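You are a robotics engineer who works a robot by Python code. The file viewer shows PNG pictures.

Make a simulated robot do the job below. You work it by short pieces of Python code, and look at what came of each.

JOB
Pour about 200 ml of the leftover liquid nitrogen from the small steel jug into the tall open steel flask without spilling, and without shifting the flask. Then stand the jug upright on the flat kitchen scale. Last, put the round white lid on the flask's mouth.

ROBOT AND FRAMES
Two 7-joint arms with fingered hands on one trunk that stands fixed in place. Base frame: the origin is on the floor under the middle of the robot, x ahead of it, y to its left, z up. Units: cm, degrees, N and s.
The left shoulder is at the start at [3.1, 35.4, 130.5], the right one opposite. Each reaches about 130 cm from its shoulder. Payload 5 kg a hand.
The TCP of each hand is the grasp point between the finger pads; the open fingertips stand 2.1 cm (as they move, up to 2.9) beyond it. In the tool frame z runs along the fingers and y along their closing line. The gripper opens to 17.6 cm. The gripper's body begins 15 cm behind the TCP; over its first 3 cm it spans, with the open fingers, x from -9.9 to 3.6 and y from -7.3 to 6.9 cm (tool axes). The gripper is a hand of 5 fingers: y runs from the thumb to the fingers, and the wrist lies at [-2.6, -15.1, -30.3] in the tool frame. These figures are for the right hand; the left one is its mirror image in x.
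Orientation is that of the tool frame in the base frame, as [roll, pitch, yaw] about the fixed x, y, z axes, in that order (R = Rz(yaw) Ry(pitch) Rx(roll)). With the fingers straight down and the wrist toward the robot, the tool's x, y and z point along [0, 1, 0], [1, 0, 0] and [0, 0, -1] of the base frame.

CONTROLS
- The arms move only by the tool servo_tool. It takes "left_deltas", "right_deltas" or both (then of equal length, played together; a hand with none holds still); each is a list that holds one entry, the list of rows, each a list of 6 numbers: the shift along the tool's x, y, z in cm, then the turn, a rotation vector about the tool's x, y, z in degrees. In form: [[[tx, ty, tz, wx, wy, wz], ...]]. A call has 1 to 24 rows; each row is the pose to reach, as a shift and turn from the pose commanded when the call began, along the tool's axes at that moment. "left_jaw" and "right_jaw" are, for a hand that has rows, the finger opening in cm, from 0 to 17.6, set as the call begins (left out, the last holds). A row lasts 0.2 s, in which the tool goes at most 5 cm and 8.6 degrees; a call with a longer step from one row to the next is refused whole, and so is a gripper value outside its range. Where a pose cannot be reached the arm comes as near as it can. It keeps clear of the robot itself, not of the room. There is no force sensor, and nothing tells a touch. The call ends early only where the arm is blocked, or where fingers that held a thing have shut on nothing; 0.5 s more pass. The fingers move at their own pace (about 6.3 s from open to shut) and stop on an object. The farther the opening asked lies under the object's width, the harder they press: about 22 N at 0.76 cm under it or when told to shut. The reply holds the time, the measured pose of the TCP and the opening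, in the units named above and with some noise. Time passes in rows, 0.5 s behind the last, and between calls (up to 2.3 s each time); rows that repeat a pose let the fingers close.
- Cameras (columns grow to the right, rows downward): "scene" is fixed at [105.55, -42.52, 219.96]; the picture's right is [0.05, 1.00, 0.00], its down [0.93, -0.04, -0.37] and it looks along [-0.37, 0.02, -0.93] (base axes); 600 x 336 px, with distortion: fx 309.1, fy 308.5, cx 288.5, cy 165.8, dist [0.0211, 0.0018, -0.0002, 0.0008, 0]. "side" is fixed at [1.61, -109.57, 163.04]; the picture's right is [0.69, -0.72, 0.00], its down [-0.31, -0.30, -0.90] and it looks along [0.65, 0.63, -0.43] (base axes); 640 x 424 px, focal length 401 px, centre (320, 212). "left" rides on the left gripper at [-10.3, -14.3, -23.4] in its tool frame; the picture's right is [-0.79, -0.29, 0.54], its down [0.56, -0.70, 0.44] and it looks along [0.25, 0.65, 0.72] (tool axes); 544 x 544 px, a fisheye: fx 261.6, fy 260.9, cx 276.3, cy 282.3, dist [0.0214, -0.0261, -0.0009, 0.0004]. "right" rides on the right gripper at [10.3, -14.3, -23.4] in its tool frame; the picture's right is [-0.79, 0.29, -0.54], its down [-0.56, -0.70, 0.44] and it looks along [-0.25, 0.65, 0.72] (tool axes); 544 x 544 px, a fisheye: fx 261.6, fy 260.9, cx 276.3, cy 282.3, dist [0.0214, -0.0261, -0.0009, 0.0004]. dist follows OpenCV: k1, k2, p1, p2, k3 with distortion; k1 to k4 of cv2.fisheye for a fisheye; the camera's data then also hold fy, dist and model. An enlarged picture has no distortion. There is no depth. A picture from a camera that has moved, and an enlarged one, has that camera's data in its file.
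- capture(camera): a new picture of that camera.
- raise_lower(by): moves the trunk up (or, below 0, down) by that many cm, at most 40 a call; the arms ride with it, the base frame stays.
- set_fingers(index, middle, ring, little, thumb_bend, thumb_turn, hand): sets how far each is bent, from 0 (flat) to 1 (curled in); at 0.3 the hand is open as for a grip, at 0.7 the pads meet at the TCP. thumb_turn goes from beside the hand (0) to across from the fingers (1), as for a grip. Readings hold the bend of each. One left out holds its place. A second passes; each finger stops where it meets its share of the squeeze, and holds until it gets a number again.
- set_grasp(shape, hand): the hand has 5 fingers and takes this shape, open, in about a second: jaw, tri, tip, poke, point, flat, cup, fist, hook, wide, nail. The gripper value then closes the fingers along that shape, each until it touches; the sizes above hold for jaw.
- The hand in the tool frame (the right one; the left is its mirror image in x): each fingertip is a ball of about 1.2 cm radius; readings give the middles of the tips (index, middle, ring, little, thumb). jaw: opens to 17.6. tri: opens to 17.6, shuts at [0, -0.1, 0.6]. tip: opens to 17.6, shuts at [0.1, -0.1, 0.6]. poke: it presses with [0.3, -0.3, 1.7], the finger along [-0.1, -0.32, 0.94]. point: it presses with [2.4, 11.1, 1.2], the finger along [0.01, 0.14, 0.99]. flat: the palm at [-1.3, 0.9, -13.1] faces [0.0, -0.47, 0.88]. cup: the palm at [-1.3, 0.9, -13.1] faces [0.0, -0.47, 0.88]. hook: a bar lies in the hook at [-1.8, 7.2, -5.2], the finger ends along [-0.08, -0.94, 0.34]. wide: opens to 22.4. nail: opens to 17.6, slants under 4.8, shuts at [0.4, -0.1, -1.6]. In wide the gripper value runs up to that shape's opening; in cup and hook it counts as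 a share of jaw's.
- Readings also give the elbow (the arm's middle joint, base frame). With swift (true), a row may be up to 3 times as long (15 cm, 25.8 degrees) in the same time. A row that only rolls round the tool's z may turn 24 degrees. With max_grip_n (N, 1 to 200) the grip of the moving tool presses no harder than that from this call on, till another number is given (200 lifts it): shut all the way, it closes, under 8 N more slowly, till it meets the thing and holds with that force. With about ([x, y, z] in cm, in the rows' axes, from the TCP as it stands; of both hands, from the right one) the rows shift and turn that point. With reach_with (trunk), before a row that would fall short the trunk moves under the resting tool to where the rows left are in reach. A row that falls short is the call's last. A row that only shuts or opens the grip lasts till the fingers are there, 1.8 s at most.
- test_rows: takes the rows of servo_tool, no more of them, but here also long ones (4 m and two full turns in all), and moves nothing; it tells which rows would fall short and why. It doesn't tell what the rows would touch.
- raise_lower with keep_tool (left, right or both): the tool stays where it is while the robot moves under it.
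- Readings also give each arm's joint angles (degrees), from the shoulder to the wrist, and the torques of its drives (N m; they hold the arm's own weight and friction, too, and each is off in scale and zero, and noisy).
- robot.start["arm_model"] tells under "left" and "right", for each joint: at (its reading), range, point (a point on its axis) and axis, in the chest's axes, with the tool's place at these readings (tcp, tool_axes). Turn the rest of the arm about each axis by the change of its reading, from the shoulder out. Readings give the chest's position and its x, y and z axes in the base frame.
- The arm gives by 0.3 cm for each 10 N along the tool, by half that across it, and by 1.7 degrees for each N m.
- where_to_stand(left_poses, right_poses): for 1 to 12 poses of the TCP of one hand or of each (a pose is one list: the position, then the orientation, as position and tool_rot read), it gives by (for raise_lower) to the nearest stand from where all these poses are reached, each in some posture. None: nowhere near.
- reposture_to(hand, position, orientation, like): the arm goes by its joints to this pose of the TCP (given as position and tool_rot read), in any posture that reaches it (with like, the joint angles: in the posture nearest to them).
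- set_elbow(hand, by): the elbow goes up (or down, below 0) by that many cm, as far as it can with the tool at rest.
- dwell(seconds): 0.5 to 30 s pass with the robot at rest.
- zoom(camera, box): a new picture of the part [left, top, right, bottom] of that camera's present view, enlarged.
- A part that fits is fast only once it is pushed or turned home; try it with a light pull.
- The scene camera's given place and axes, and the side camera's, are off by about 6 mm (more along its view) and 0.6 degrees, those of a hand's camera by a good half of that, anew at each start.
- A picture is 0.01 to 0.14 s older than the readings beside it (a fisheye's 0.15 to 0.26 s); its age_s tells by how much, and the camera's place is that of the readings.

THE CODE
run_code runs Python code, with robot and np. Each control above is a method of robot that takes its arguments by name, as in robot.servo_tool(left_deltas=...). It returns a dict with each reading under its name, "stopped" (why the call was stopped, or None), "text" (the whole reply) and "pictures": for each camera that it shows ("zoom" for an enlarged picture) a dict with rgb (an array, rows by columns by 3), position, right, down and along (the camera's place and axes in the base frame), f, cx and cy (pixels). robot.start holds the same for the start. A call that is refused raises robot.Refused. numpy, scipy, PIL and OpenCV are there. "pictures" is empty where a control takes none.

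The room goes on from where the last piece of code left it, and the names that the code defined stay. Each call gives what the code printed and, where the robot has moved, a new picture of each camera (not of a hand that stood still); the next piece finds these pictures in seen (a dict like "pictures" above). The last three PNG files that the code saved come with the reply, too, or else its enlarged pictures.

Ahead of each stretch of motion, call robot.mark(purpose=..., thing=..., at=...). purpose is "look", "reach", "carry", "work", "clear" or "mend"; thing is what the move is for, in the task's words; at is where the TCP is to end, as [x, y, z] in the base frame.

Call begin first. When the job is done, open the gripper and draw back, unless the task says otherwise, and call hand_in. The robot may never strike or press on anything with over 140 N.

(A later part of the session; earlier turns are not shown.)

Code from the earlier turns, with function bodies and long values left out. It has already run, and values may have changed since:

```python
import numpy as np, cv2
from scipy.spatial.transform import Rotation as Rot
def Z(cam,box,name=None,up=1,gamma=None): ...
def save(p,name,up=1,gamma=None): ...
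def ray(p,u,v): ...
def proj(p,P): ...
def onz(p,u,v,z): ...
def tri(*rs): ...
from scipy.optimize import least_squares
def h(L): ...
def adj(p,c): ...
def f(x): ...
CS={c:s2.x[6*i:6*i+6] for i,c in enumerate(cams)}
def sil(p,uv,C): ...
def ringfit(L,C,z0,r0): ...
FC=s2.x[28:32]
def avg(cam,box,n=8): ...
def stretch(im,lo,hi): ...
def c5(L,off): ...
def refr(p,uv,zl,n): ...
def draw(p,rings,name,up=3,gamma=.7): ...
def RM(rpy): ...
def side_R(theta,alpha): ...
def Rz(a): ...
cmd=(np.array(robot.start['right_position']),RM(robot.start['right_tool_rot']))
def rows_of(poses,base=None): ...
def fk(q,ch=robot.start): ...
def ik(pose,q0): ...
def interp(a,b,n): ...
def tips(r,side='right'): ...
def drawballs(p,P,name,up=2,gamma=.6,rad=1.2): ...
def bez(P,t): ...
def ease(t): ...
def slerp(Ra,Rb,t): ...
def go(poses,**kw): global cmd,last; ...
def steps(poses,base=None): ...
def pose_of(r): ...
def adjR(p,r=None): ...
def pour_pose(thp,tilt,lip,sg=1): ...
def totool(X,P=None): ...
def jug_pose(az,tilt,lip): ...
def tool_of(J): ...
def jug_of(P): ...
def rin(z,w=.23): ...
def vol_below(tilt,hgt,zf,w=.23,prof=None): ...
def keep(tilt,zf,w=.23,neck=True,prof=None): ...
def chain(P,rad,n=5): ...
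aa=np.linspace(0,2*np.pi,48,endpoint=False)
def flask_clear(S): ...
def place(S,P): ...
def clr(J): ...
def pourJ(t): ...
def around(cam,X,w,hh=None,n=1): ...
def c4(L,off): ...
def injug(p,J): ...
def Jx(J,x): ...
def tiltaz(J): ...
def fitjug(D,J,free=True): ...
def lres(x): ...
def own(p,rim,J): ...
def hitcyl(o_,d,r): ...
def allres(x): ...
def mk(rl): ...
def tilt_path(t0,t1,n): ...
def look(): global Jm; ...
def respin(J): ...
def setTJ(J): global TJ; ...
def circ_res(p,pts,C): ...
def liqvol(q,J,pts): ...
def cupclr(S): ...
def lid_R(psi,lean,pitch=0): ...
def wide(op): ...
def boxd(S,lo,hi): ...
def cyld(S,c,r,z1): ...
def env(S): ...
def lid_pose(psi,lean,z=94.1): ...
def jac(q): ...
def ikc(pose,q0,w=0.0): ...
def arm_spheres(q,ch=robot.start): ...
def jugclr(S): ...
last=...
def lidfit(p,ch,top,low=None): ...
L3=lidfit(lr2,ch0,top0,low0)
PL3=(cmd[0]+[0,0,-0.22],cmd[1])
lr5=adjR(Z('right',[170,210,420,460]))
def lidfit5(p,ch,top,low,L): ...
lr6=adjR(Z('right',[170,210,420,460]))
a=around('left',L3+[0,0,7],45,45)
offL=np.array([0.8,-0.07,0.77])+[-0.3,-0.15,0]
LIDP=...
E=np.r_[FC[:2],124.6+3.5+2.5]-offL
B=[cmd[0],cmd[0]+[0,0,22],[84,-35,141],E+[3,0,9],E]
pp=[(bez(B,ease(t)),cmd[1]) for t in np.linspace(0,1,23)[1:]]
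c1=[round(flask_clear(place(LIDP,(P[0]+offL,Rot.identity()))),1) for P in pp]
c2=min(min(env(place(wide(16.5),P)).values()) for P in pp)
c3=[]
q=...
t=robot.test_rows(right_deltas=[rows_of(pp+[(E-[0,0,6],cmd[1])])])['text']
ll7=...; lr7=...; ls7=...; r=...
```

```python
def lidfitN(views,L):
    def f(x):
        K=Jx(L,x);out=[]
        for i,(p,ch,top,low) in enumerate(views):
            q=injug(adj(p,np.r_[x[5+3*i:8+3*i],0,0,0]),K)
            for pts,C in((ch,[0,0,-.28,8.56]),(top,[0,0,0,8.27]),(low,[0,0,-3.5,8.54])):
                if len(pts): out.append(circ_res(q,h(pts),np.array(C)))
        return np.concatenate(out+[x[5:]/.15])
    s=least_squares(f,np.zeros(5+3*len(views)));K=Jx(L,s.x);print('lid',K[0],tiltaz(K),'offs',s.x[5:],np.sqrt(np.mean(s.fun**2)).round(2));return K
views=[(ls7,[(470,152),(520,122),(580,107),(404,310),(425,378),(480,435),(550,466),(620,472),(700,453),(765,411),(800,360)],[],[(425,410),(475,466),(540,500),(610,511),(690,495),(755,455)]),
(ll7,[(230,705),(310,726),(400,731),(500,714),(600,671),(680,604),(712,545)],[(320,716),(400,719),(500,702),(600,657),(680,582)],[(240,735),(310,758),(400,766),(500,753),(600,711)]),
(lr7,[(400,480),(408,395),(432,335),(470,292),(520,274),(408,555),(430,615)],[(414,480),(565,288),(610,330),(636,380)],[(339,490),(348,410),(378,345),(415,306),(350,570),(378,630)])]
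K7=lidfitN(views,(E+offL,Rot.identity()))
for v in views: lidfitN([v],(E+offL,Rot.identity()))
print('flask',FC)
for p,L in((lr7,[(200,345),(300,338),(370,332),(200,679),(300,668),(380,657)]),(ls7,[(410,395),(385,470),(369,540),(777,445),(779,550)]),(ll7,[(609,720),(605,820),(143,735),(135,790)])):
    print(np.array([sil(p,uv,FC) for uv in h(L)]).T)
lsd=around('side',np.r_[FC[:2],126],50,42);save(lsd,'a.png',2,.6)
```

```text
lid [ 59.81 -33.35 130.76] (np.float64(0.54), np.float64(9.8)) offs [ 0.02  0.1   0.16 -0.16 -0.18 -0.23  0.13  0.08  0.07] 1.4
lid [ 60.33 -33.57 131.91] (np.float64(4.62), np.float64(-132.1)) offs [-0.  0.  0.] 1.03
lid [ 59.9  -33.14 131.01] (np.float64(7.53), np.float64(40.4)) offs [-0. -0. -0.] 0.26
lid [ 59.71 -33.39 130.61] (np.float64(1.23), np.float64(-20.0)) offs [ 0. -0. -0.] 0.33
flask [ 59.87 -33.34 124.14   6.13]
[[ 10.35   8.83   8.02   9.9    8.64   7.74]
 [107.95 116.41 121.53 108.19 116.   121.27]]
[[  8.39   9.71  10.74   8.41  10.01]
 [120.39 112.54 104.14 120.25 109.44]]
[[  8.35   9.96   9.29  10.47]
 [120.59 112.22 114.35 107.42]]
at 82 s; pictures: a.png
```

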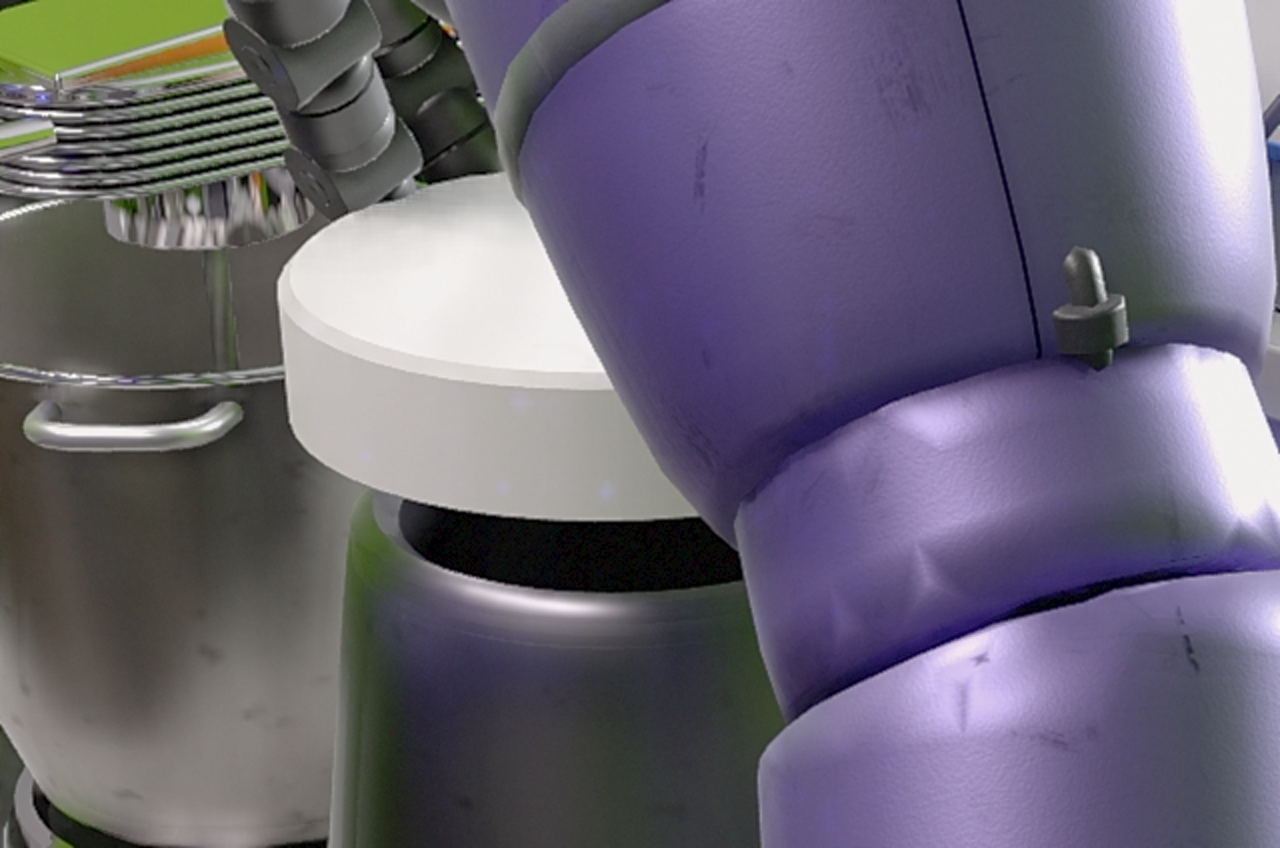

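```python
vs=(lsd,[(277,295),(300,332),(380,368),(480,386),(600,390)],[(288,275),(310,236),(380,202),(490,174),(400,355),(560,373)],[(295,440),(350,482),(450,509),(580,520),(690,518)])
K7=lidfitN(views+[vs],(E+offL,Rot.identity()))
dl=np.r_[FC[:2]-K7[0][:2],124.56+3.5-0.3-K7[0][2]];print(dl)
r=go([(cmd[0]+dl*s,cmd[1]) for s in(.12,.35,.58,.75,.87,.95,1)]);print(r['right_fingertips'],r['right_joint torques'])
lsd2=around('side',np.r_[FC[:2],126],50,42);draw(lsd2,[(np.r_[FC[:2],124.56,8.54],(255,0,0))],'a.png',2,.6)
lr8=adjR(Z('right',[130,190,420,480]));save(lr8,'c.png',2,.7)
```

```text
lid [ 59.81 -33.36 130.69] (np.float64(0.68), np.float64(1.4)) offs [ 0.05  0.08  0.14 -0.17 -0.17 -0.23  0.12  0.05  0.03 -0.01  0.04  0.06] 1.25
[ 0.05  0.03 -2.93]
t 83.5 stopped None pos [59.29, -33.2, 126.95] err [-0.13 -0.11  0.05] [-0.17  0.22 -0.27] open 16.63 q [71.5, 53.6, -24.7, 122.0, 100.8, -95.3, -26.5] elbow [32.83, -74.93, 122.37]
[[1.04, 9.48, 0.79], [-1.85, 9.26, 0.84], [-4.78, 8.98, 0.0], [-7.43, 8.45, -2.63], [-0.02, -9.49, 0.58]] [50.05, 10.6, 24.42, -7.45, -0.29, 5.7, 0.43]
at 84 s; pictures: scene, right, side, a.png, c.png
```

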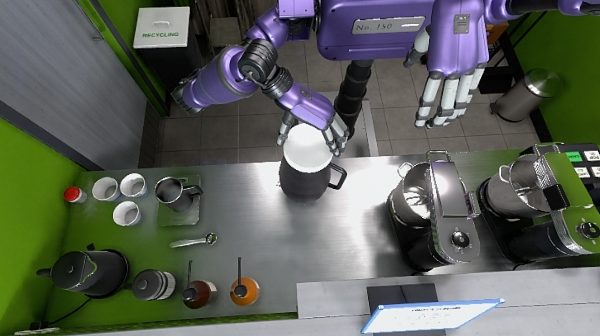

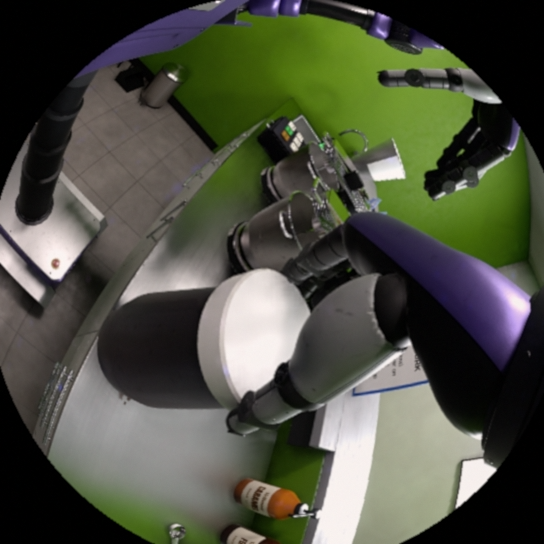

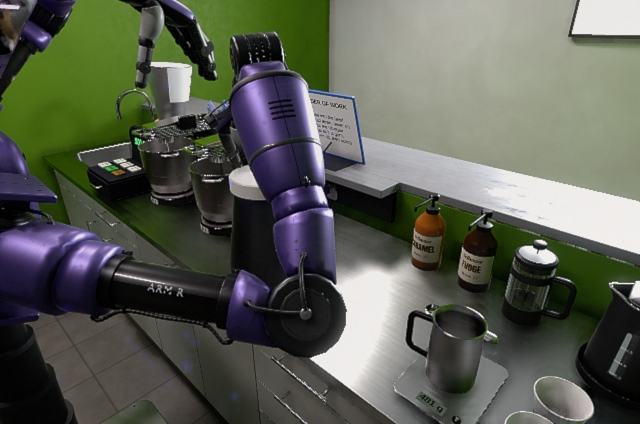

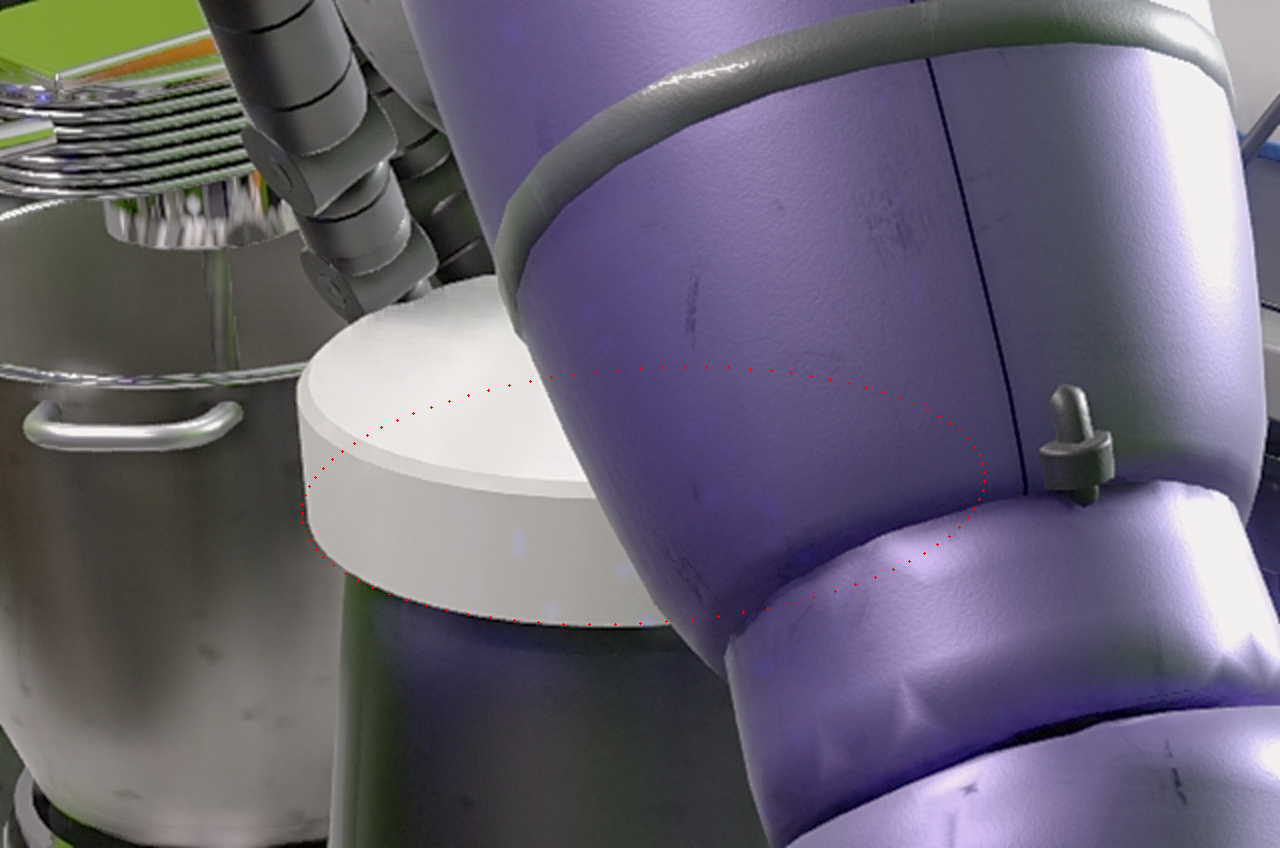

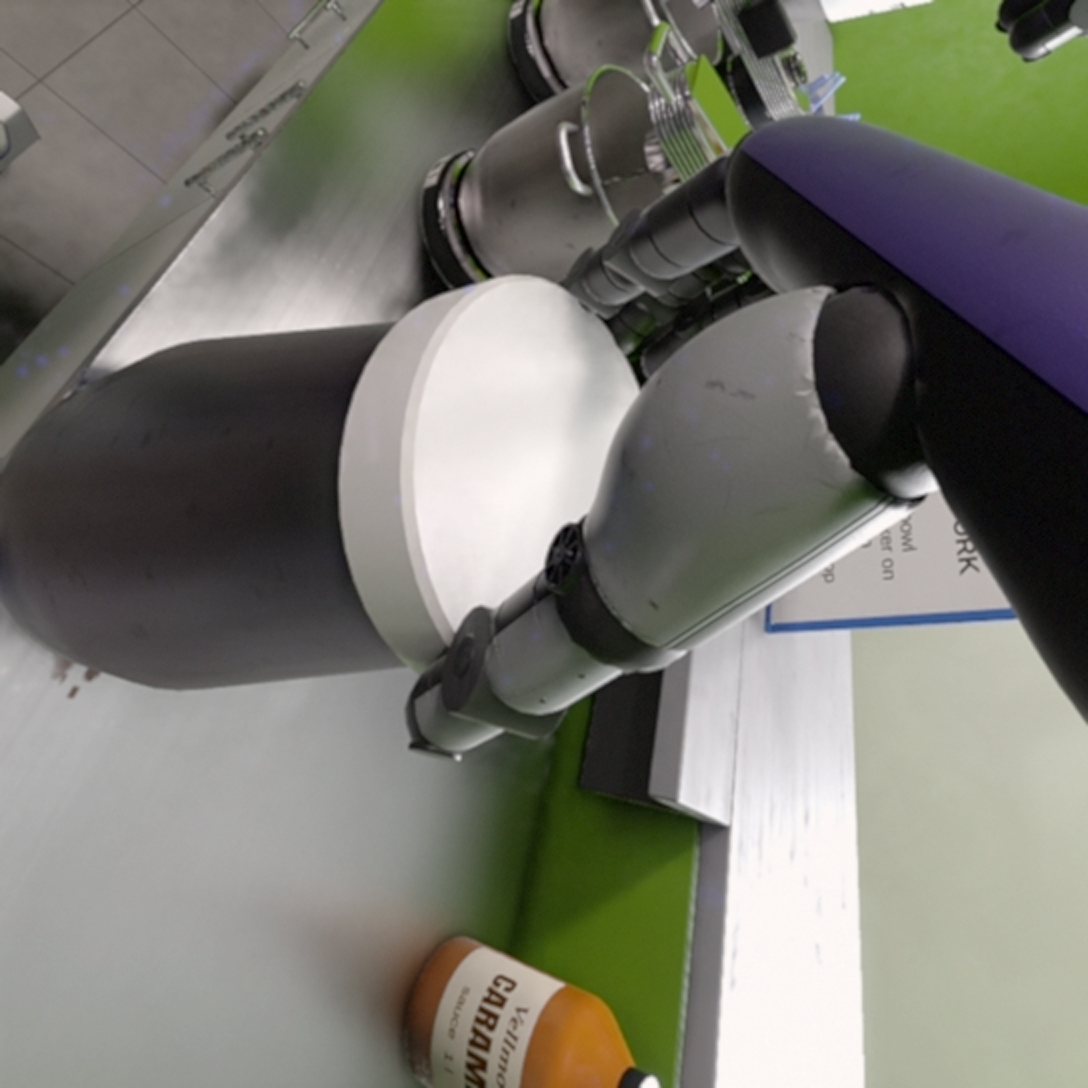

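```python
def lid_edge_z(p):
    im=p['rgb'].astype(float).mean(2);out=[]
    for u in(200,220,240,260,280):
        col=im[270:400,u-1:u+2].mean(1);g=-np.diff(col);k=np.argmax(g);v=270+k+.5+(g[k+1]-g[k-1])/(2*(2*g[k]-g[k+1]-g[k-1]))
        o_,d=ray(p,u,v);o2=o_[:2]-FC[:2];A=d[:2]@d[:2];Bq=o2@d[:2];C=o2@o2-8.54**2;out.append((o_+d*(-Bq-np.sqrt(Bq*Bq-A*C))/A)[2])
    return np.array(out)
print(lid_edge_z(lsd2))
r=go([(cmd[0]-[0,0,z],cmd[1]) for z in(.25,.5)]);print(r['right_fingertips'],r['right_joint torques'])
lsd3=around('side',np.r_[FC[:2],126],50,42);draw(lsd3,[(np.r_[FC[:2],124.56,8.54],(255,0,0))],'a.png',2,.6);print(lid_edge_z(lsd3))
```

```text
[124.61 124.58 124.56 124.54 124.54]
t 84.2 stopped None pos [59.27, -33.11, 126.48] err [-0.15 -0.02  0.08] [-0.08  0.11 -0.24] open 16.63 q [70.8, 53.9, -24.6, 122.5, 100.6, -94.9, -26.6] elbow [32.92, -74.92, 122.14]
[[1.04, 9.48, 0.79], [-1.85, 9.26, 0.84], [-4.78, 8.98, 0.0], [-7.43, 8.45, -2.63], [-0.15, -9.43, 0.59]] [49.56, 10.59, 24.5, -7.46, -0.35, 5.64, 0.4]
[124.1  124.09 124.07 124.06 124.03]
at 84 s; pictures: scene, right, side, a.png
```

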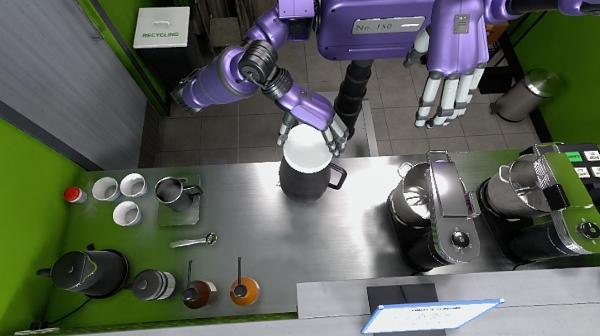

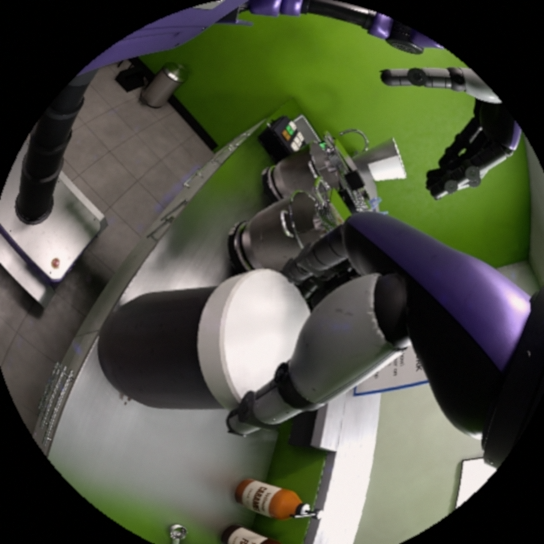

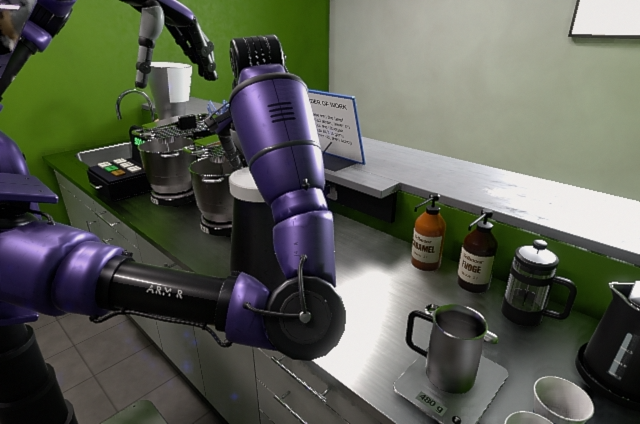

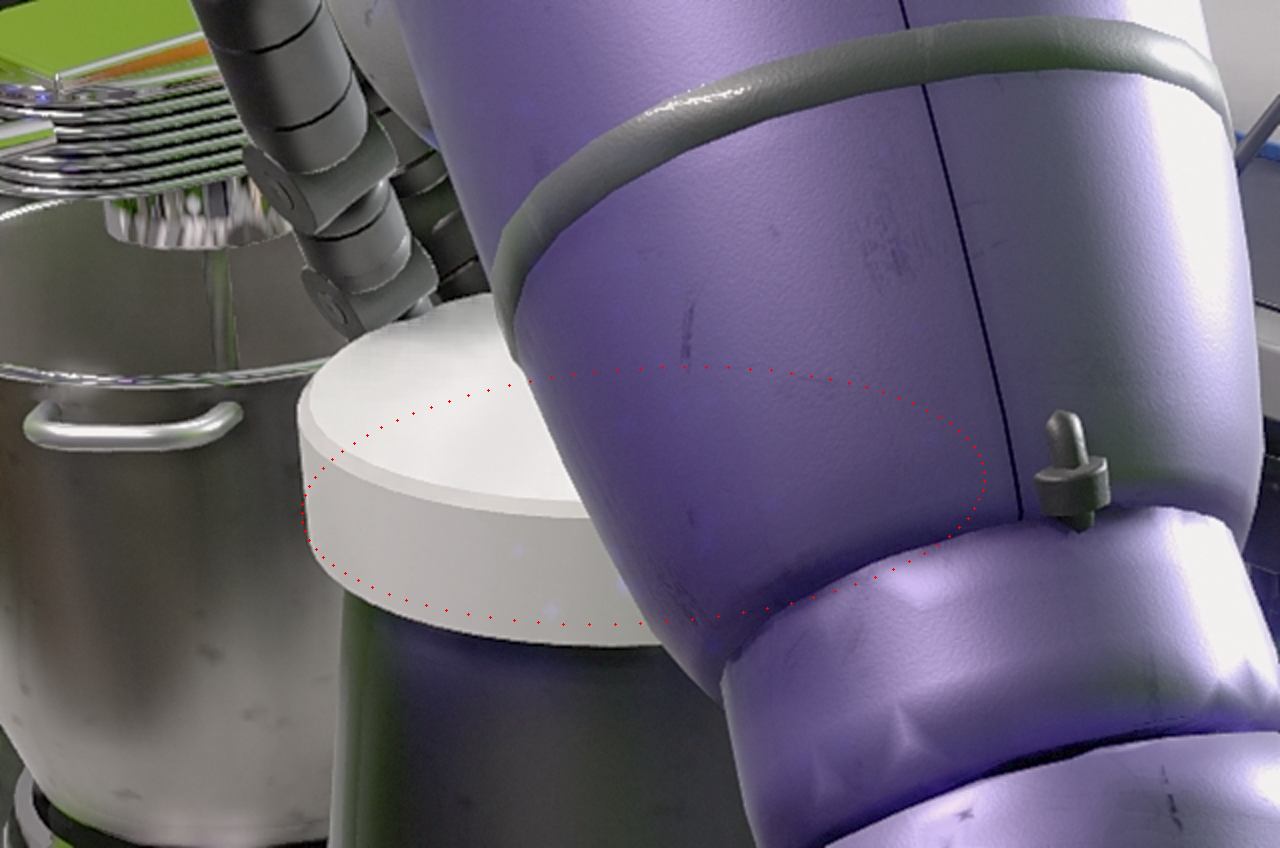

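```python
def lid_edge_z(p):
    im=p['rgb'].astype(float).mean(2);out=[]
    for u in(200,220,240,260,280):
        col=im[270:423,u-1:u+2].mean(1);g=-np.diff(col);k=np.argmax(g);v=270+k+.5+(g[k+1]-g[k-1])/(2*(2*g[k]-g[k+1]-g[k-1]))
        o_,d=ray(p,u,v);o2=o_[:2]-FC[:2];A=d[:2]@d[:2];Bq=o2@d[:2];C=o2@o2-8.54**2;out.append((o_+d*(-Bq-np.sqrt(Bq*Bq-A*C))/A)[2])
    return np.array(out)
robot.mark(purpose='carry',thing="round white lid onto the flask's mouth",at=[59.4,-33.1,124.5])
z0=lid_edge_z(lsd3).mean();tq0=np.array(last['right_joint torques'])
for i in range(4):
    r=go([(cmd[0]-[0,0,z],cmd[1]) for z in(.35,.7)]);tq=np.array(r['right_joint torques'])
    p=around('side',np.r_[FC[:2],126],50,42);z1=lid_edge_z(p);print(z1,tq-tq0,r['right_fingertips'])
    if z0-z1.mean()<0.55 or r['stopped'] or tq[0]-tq0[0]<-5: break
    z0=z1.mean()
draw(p,[(np.r_[FC[:2],124.56,8.54],(255,0,0))],'a.png',2,.6)
lr9=adjR(Z('right',[130,190,420,480]));save(lr9,'c.png',2,.7)
ls9=around('scene',np.r_[FC[:2],126],50,42);save(ls9,'b.png',2,.9)
```

```text
t 84.9 stopped None pos [59.16, -33.15, 125.89] err [-0.26 -0.06  0.19] [-0.17  0.22 -0.17] open 16.63 q [70.0, 54.2, -24.5, 122.9, 100.4, -94.4, -26.9] elbow [32.54, -75.12, 121.74]
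[123.44 123.45 123.42 123.42 123.4 ] [-0.1   0.65 -0.04  0.17  0.06  0.03  0.03] [[1.04, 9.48, 0.79], [-1.85, 9.26, 0.84], [-4.78, 8.98, 0.0], [-7.43, 8.45, -2.63], [-0.15, -9.43, 0.59]]
t 86.1 stopped None pos [59.27, -33.12, 125.04] err [-0.15 -0.03  0.04] [-0.08  0.21 -0.14] open 16.63 q [68.9, 54.5, -24.5, 123.4, 99.9, -93.8, -27.2] elbow [31.95, -75.07, 121.53]
[122.6  122.6  122.57 122.56 122.56] [-0.1   0.   -0.29  0.14  0.19 -0.12  0.03] [[1.04, 9.48, 0.79], [-1.85, 9.26, 0.84], [-4.78, 8.98, 0.0], [-7.43, 8.45, -2.63], [-0.15, -9.43, 0.59]]
t 87.0 stopped None pos [59.24, -33.18, 124.44] err [-0.18 -0.09  0.14] [ 0.18 -0.12 -0.43] open 16.63 q [67.7, 55.0, -24.0, 124.0, 99.7, -92.8, -27.5] elbow [31.66, -75.6, 121.2]
[122.02 122.   121.98 121.96 121.95] [-3.71  1.7  -2.42  0.62  0.53 -1.24  0.11] [[1.04, 9.5, 0.66], [-2.02, 9.23, 0.72], [-4.78, 8.98, 0.0], [-7.43, 8.45, -2.63], [-0.22, -9.37, 0.51]]
t 87.9 stopped None pos [59.3, -33.05, 124.34] err [-0.12  0.04  0.74] [ 0.07 -0.31 -0.26] open 16.38 q [67.4, 55.2, -23.9, 124.2, 99.5, -92.6, -27.7] elbow [31.34, -75.43, 120.77]
[122.02 122.   121.97 121.96 121.95] [-11.52   2.99  -7.76   1.24  -0.01  -3.24   0.07] [[1.01, 9.42, 0.74], [-2.02, 9.23, 0.72], [-4.78, 8.98, 0.0], [-7.43, 8.45, -2.63], [-0.22, -9.37, 0.51]]
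at 88 s; pictures: scene, right, side, a.png, c.png, b.png
```

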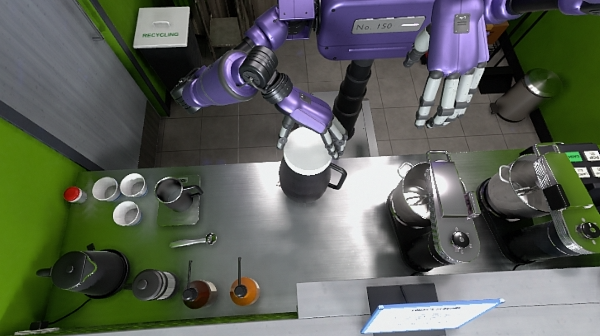

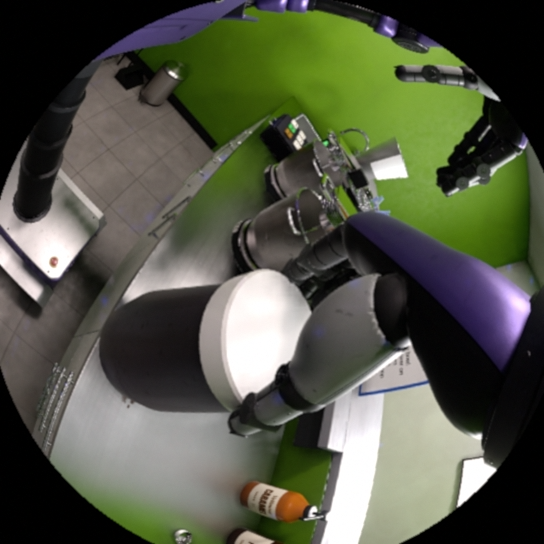

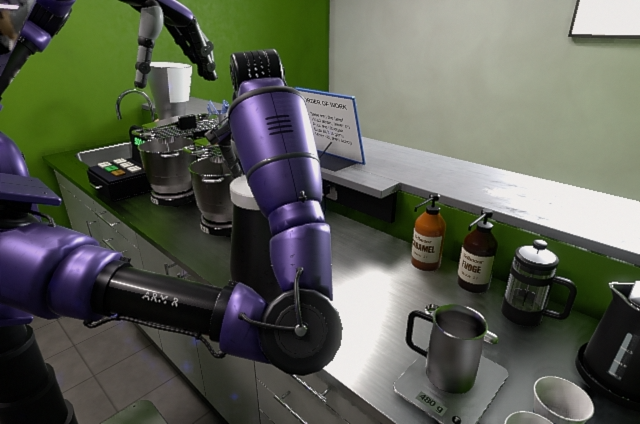

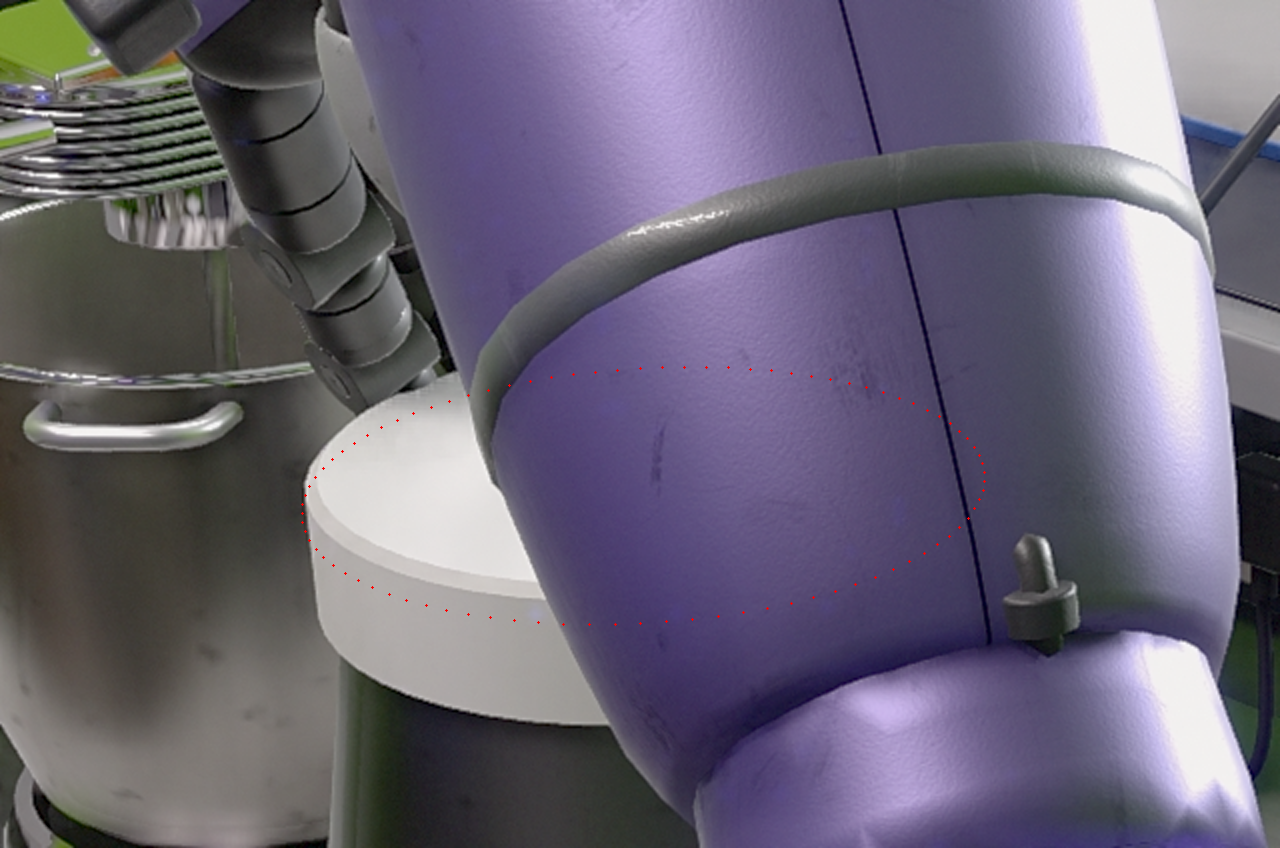

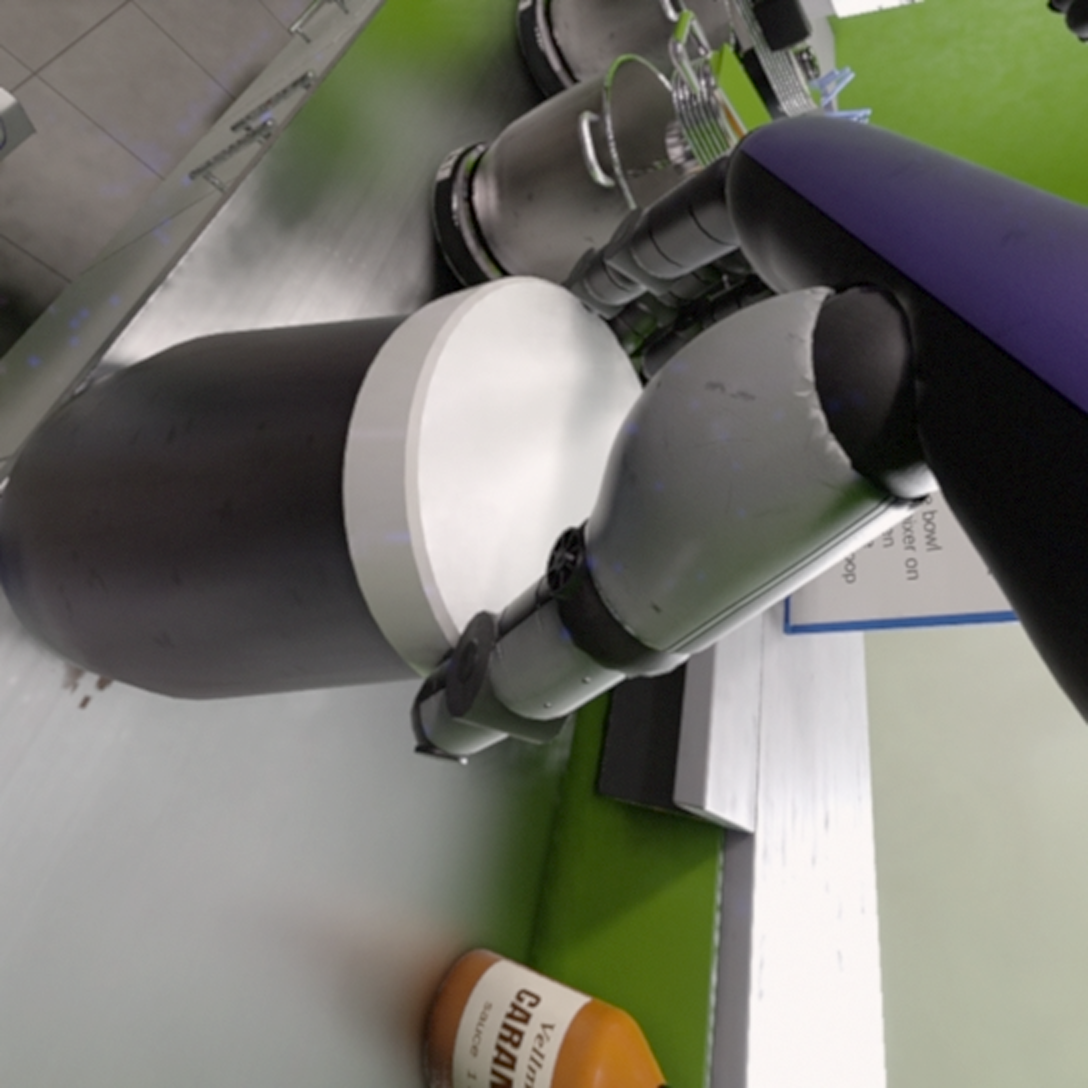

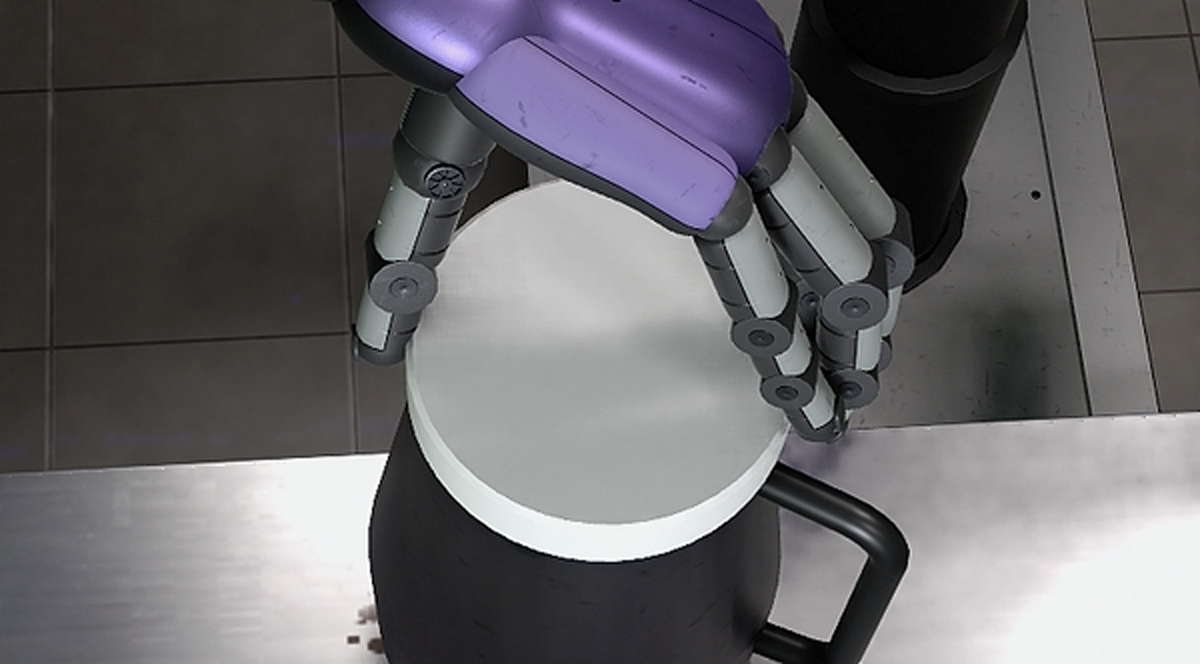

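```python
robot.mark(purpose='work',thing='press the round white lid home',at=list(map(float,cmd[0]-[0,0,.7])))
r=go([(cmd[0]-[0,0,z],cmd[1]) for z in(.35,.7)]);tq=np.array(r['right_joint torques'])
p=around('side',np.r_[FC[:2],126],50,42);z1=lid_edge_z(p);print(z1,tq-tq0,r['right_fingertips'])
q=np.array(r['right_joint angles']);Jv=jac(q)[:3]*180/np.pi/100;print('force',np.linalg.lstsq(Jv.T,tq-tq0,rcond=None)[0])
save(p,'a.png',2,.6)
```

```text
t 88.5 stopped None pos [59.04, -33.15, 124.18] err [-0.38 -0.06  1.28] [-0.07 -0.7  -1.  ] open 16.49 q [67.2, 55.5, -23.9, 124.8, 99.0, -92.3, -27.1] elbow [31.42, -75.57, 120.97]
[122.02 122.   121.97 121.96 121.95] [-20.37   1.22 -13.84   2.3    0.63  -4.6   -0.04] [[0.94, 9.4, 0.71], [-2.06, 9.36, 0.59], [-4.78, 8.98, 0.0], [-7.43, 8.45, -2.63], [-0.48, -9.46, 0.56]]
force [  1.98  -0.69 -34.29]
at 89 s; pictures: scene, side, a.png
```

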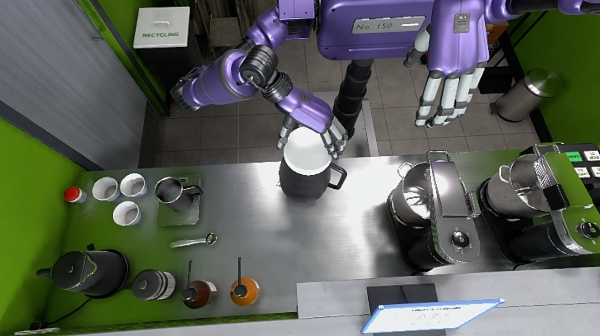

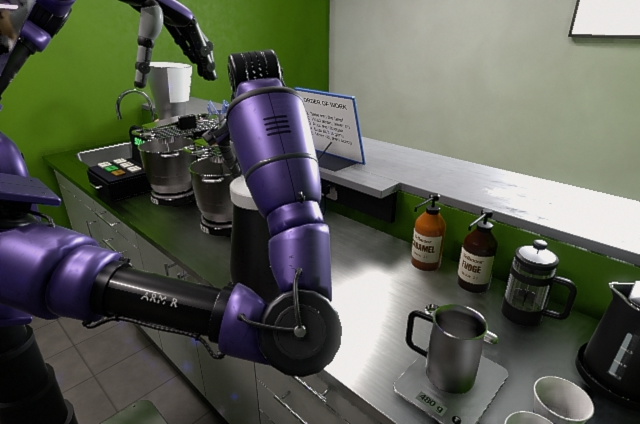

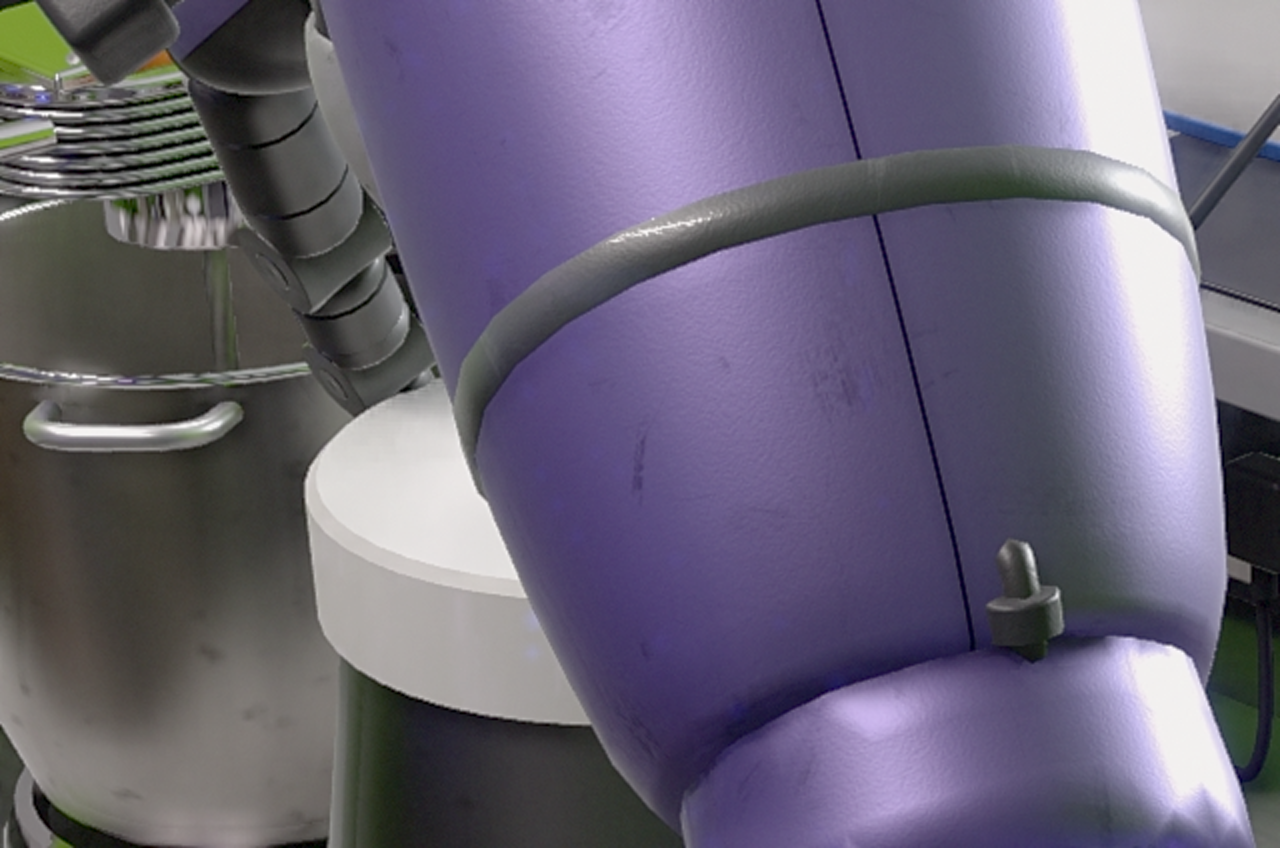

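```python
S_=cmd[0]+[0,0,1.3];F_=np.array([54,-50,143.])
robot.mark(purpose='clear',thing='round white lid',at=list(map(float,F_)))
r=go([(cmd[0]+[0,0,z],cmd[1]) for z in(.7,1.3,1.3,1.3)],right_jaw=21.0)
if r['right_opening']>18.5:
    B=[S_,S_+[0,0,12],F_+[2,8,-1],F_]
    pp=[(bez(B,ease(t)),cmd[1]) for t in np.linspace(0,1,14)[1:]]
    t=robot.test_rows(right_deltas=[rows_of(pp)])['text'];print(steps(pp),t)
    if 'every row' in t: r=go(pp)
f1=adj(Z('scene',[270,125,355,205],'a.png',2,0.8),CS['scene'])
f2=adj(Z('left',[380,230,510,360],'b.png',2,0.8),CS['left'])
f3=Z('side',[385,290,520,424],'c.png',2,0.8)
```

```text
t 89.8 stopped None pos [59.26, -33.12, 124.1] err [-0.16 -0.03 -0.1 ] [-0.08  0.11 -0.14] open 20.25 q [67.6, 55.1, -24.2, 124.1, 99.7, -92.9, -27.6] elbow [31.65, -75.52, 120.98]
(np.float64(3.170894236418211), np.float64(0.0)) every row is in reach
right fingertips at the last pose, as now bent (base frame): [[53.7, -38.3, 143.2], [56.4, -38.6, 144.0], [58.9, -38.7, 145.7], [60.2, -39.3, 149.7], [51.9, -62.1, 143.3]]
t 92.9 stopped None pos [53.78, -50.02, 143.0] err [-0.22 -0.02  0.  ] [ 0.1   0.09 -0.16] open 21.07 q [91.5, 67.3, -29.1, 105.2, 119.6, -104.9, -37.8] elbow [23.84, -80.69, 133.32]
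at 93 s; pictures: scene, right, side, a.png, b.png, c.png
```

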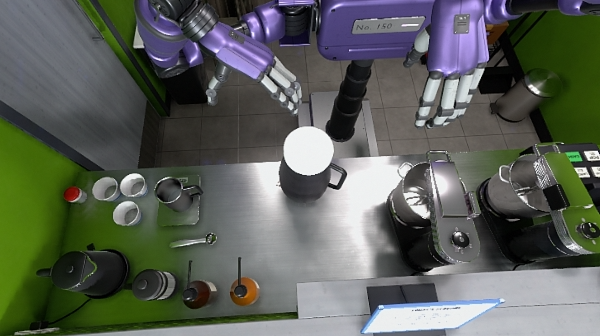

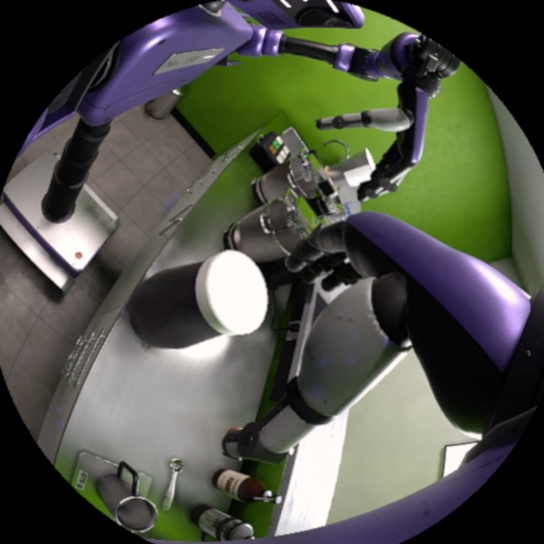

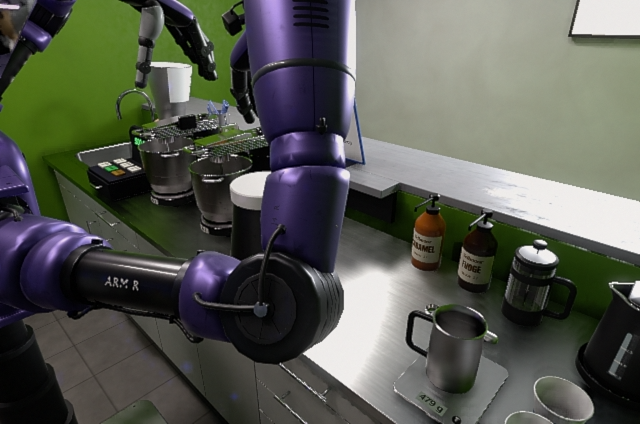

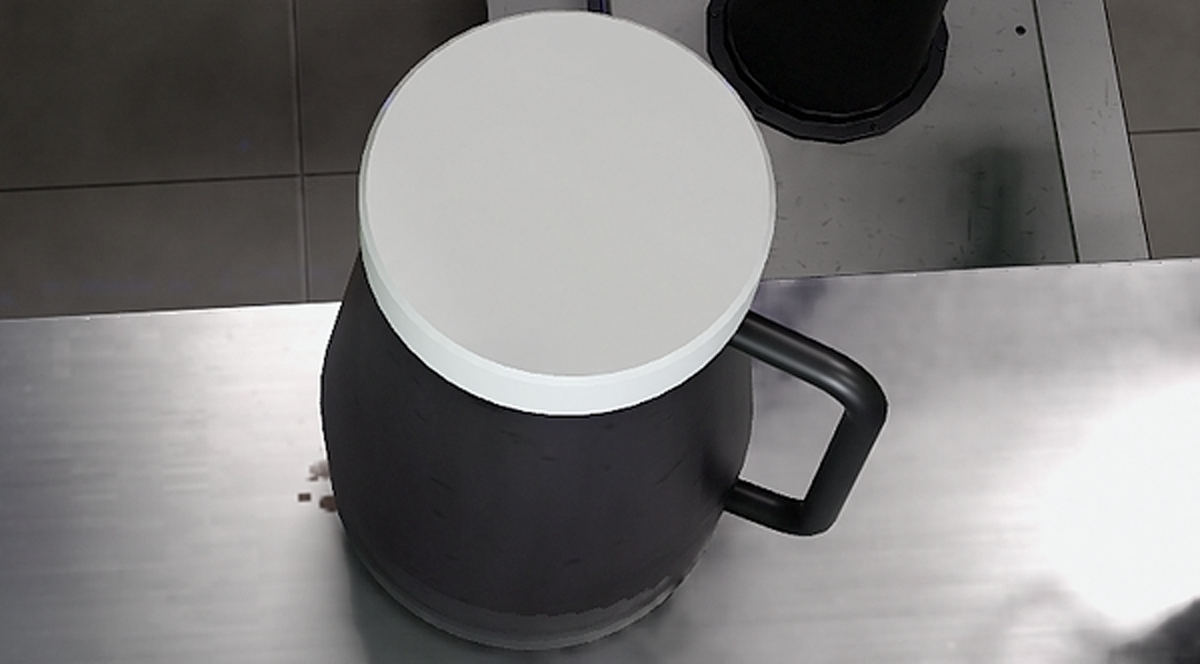

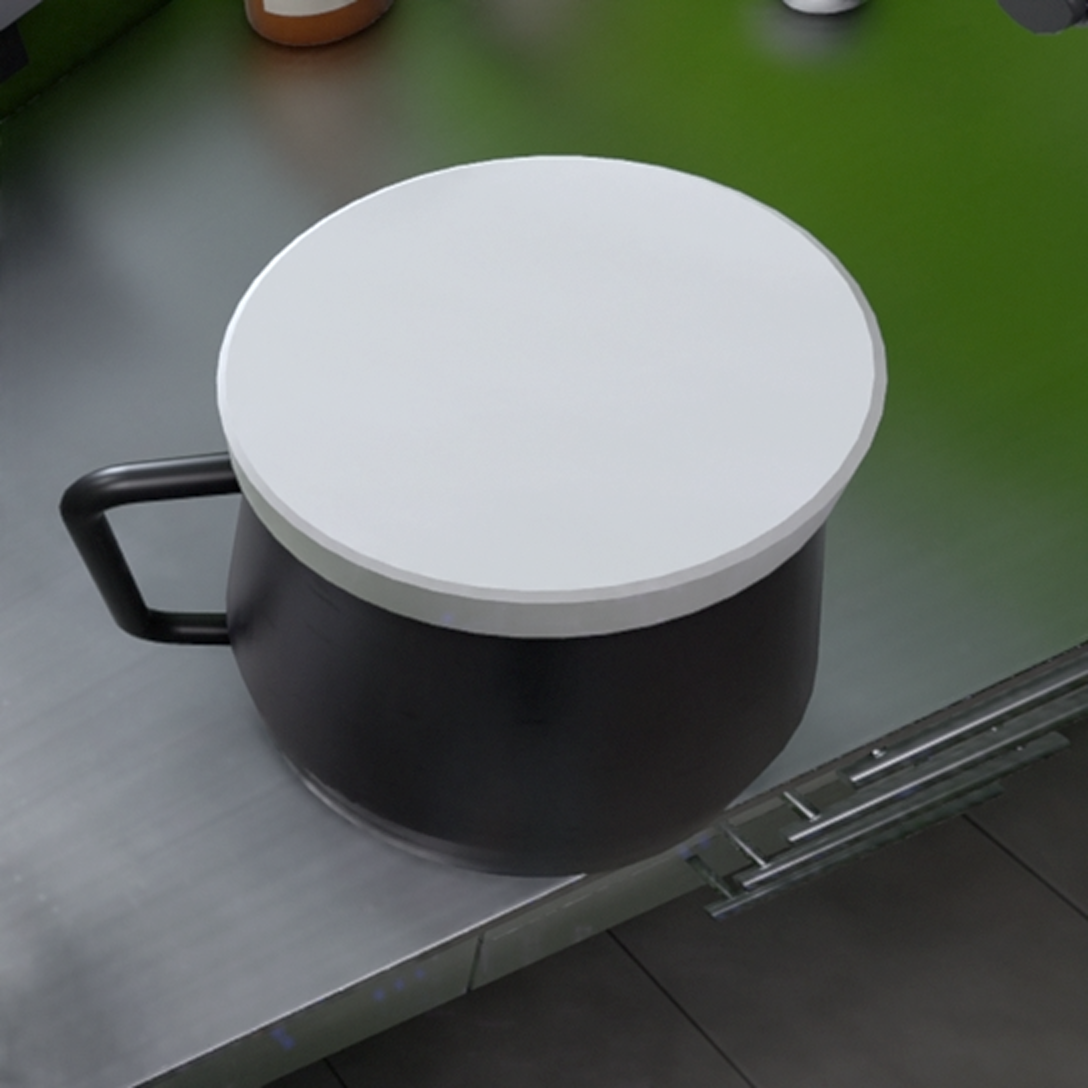

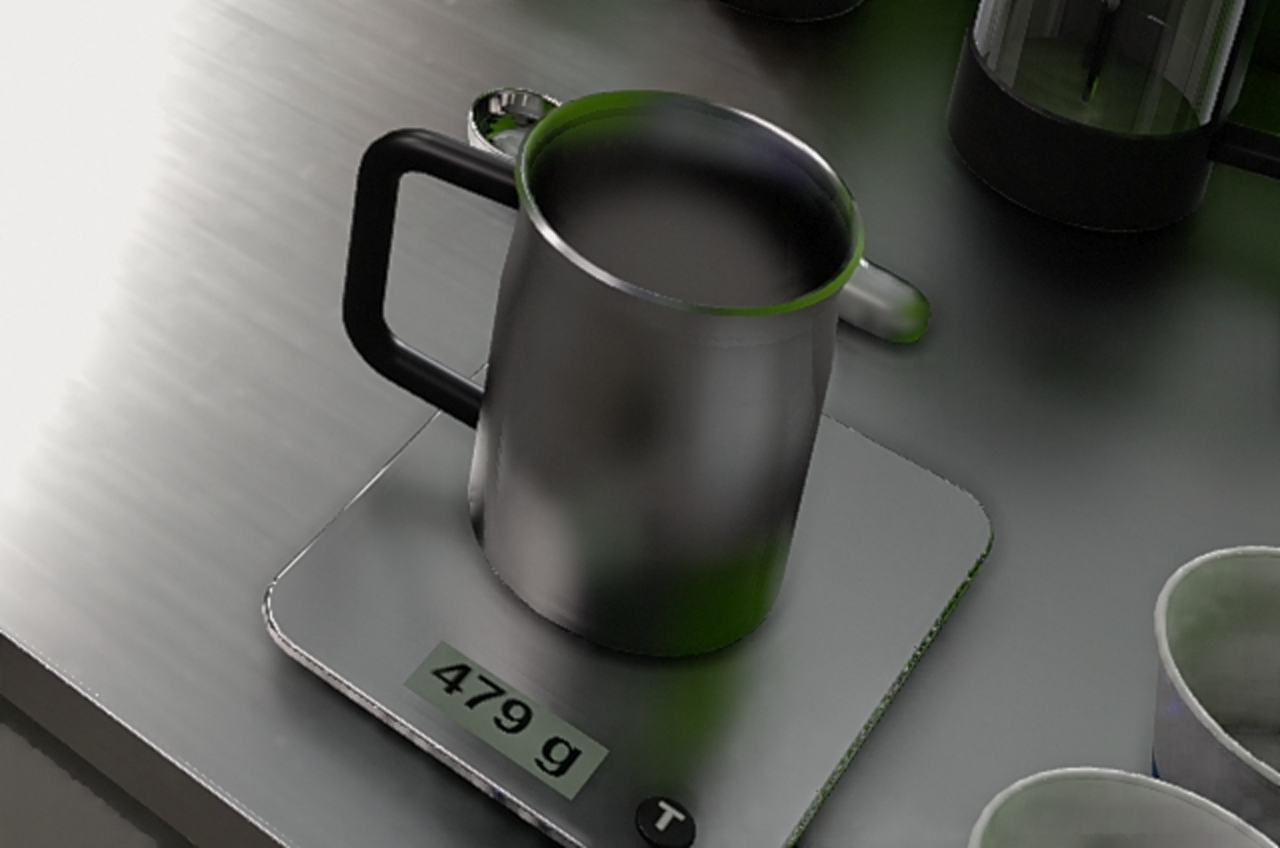

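Request:
hand_in()

```text
Handed in.
```

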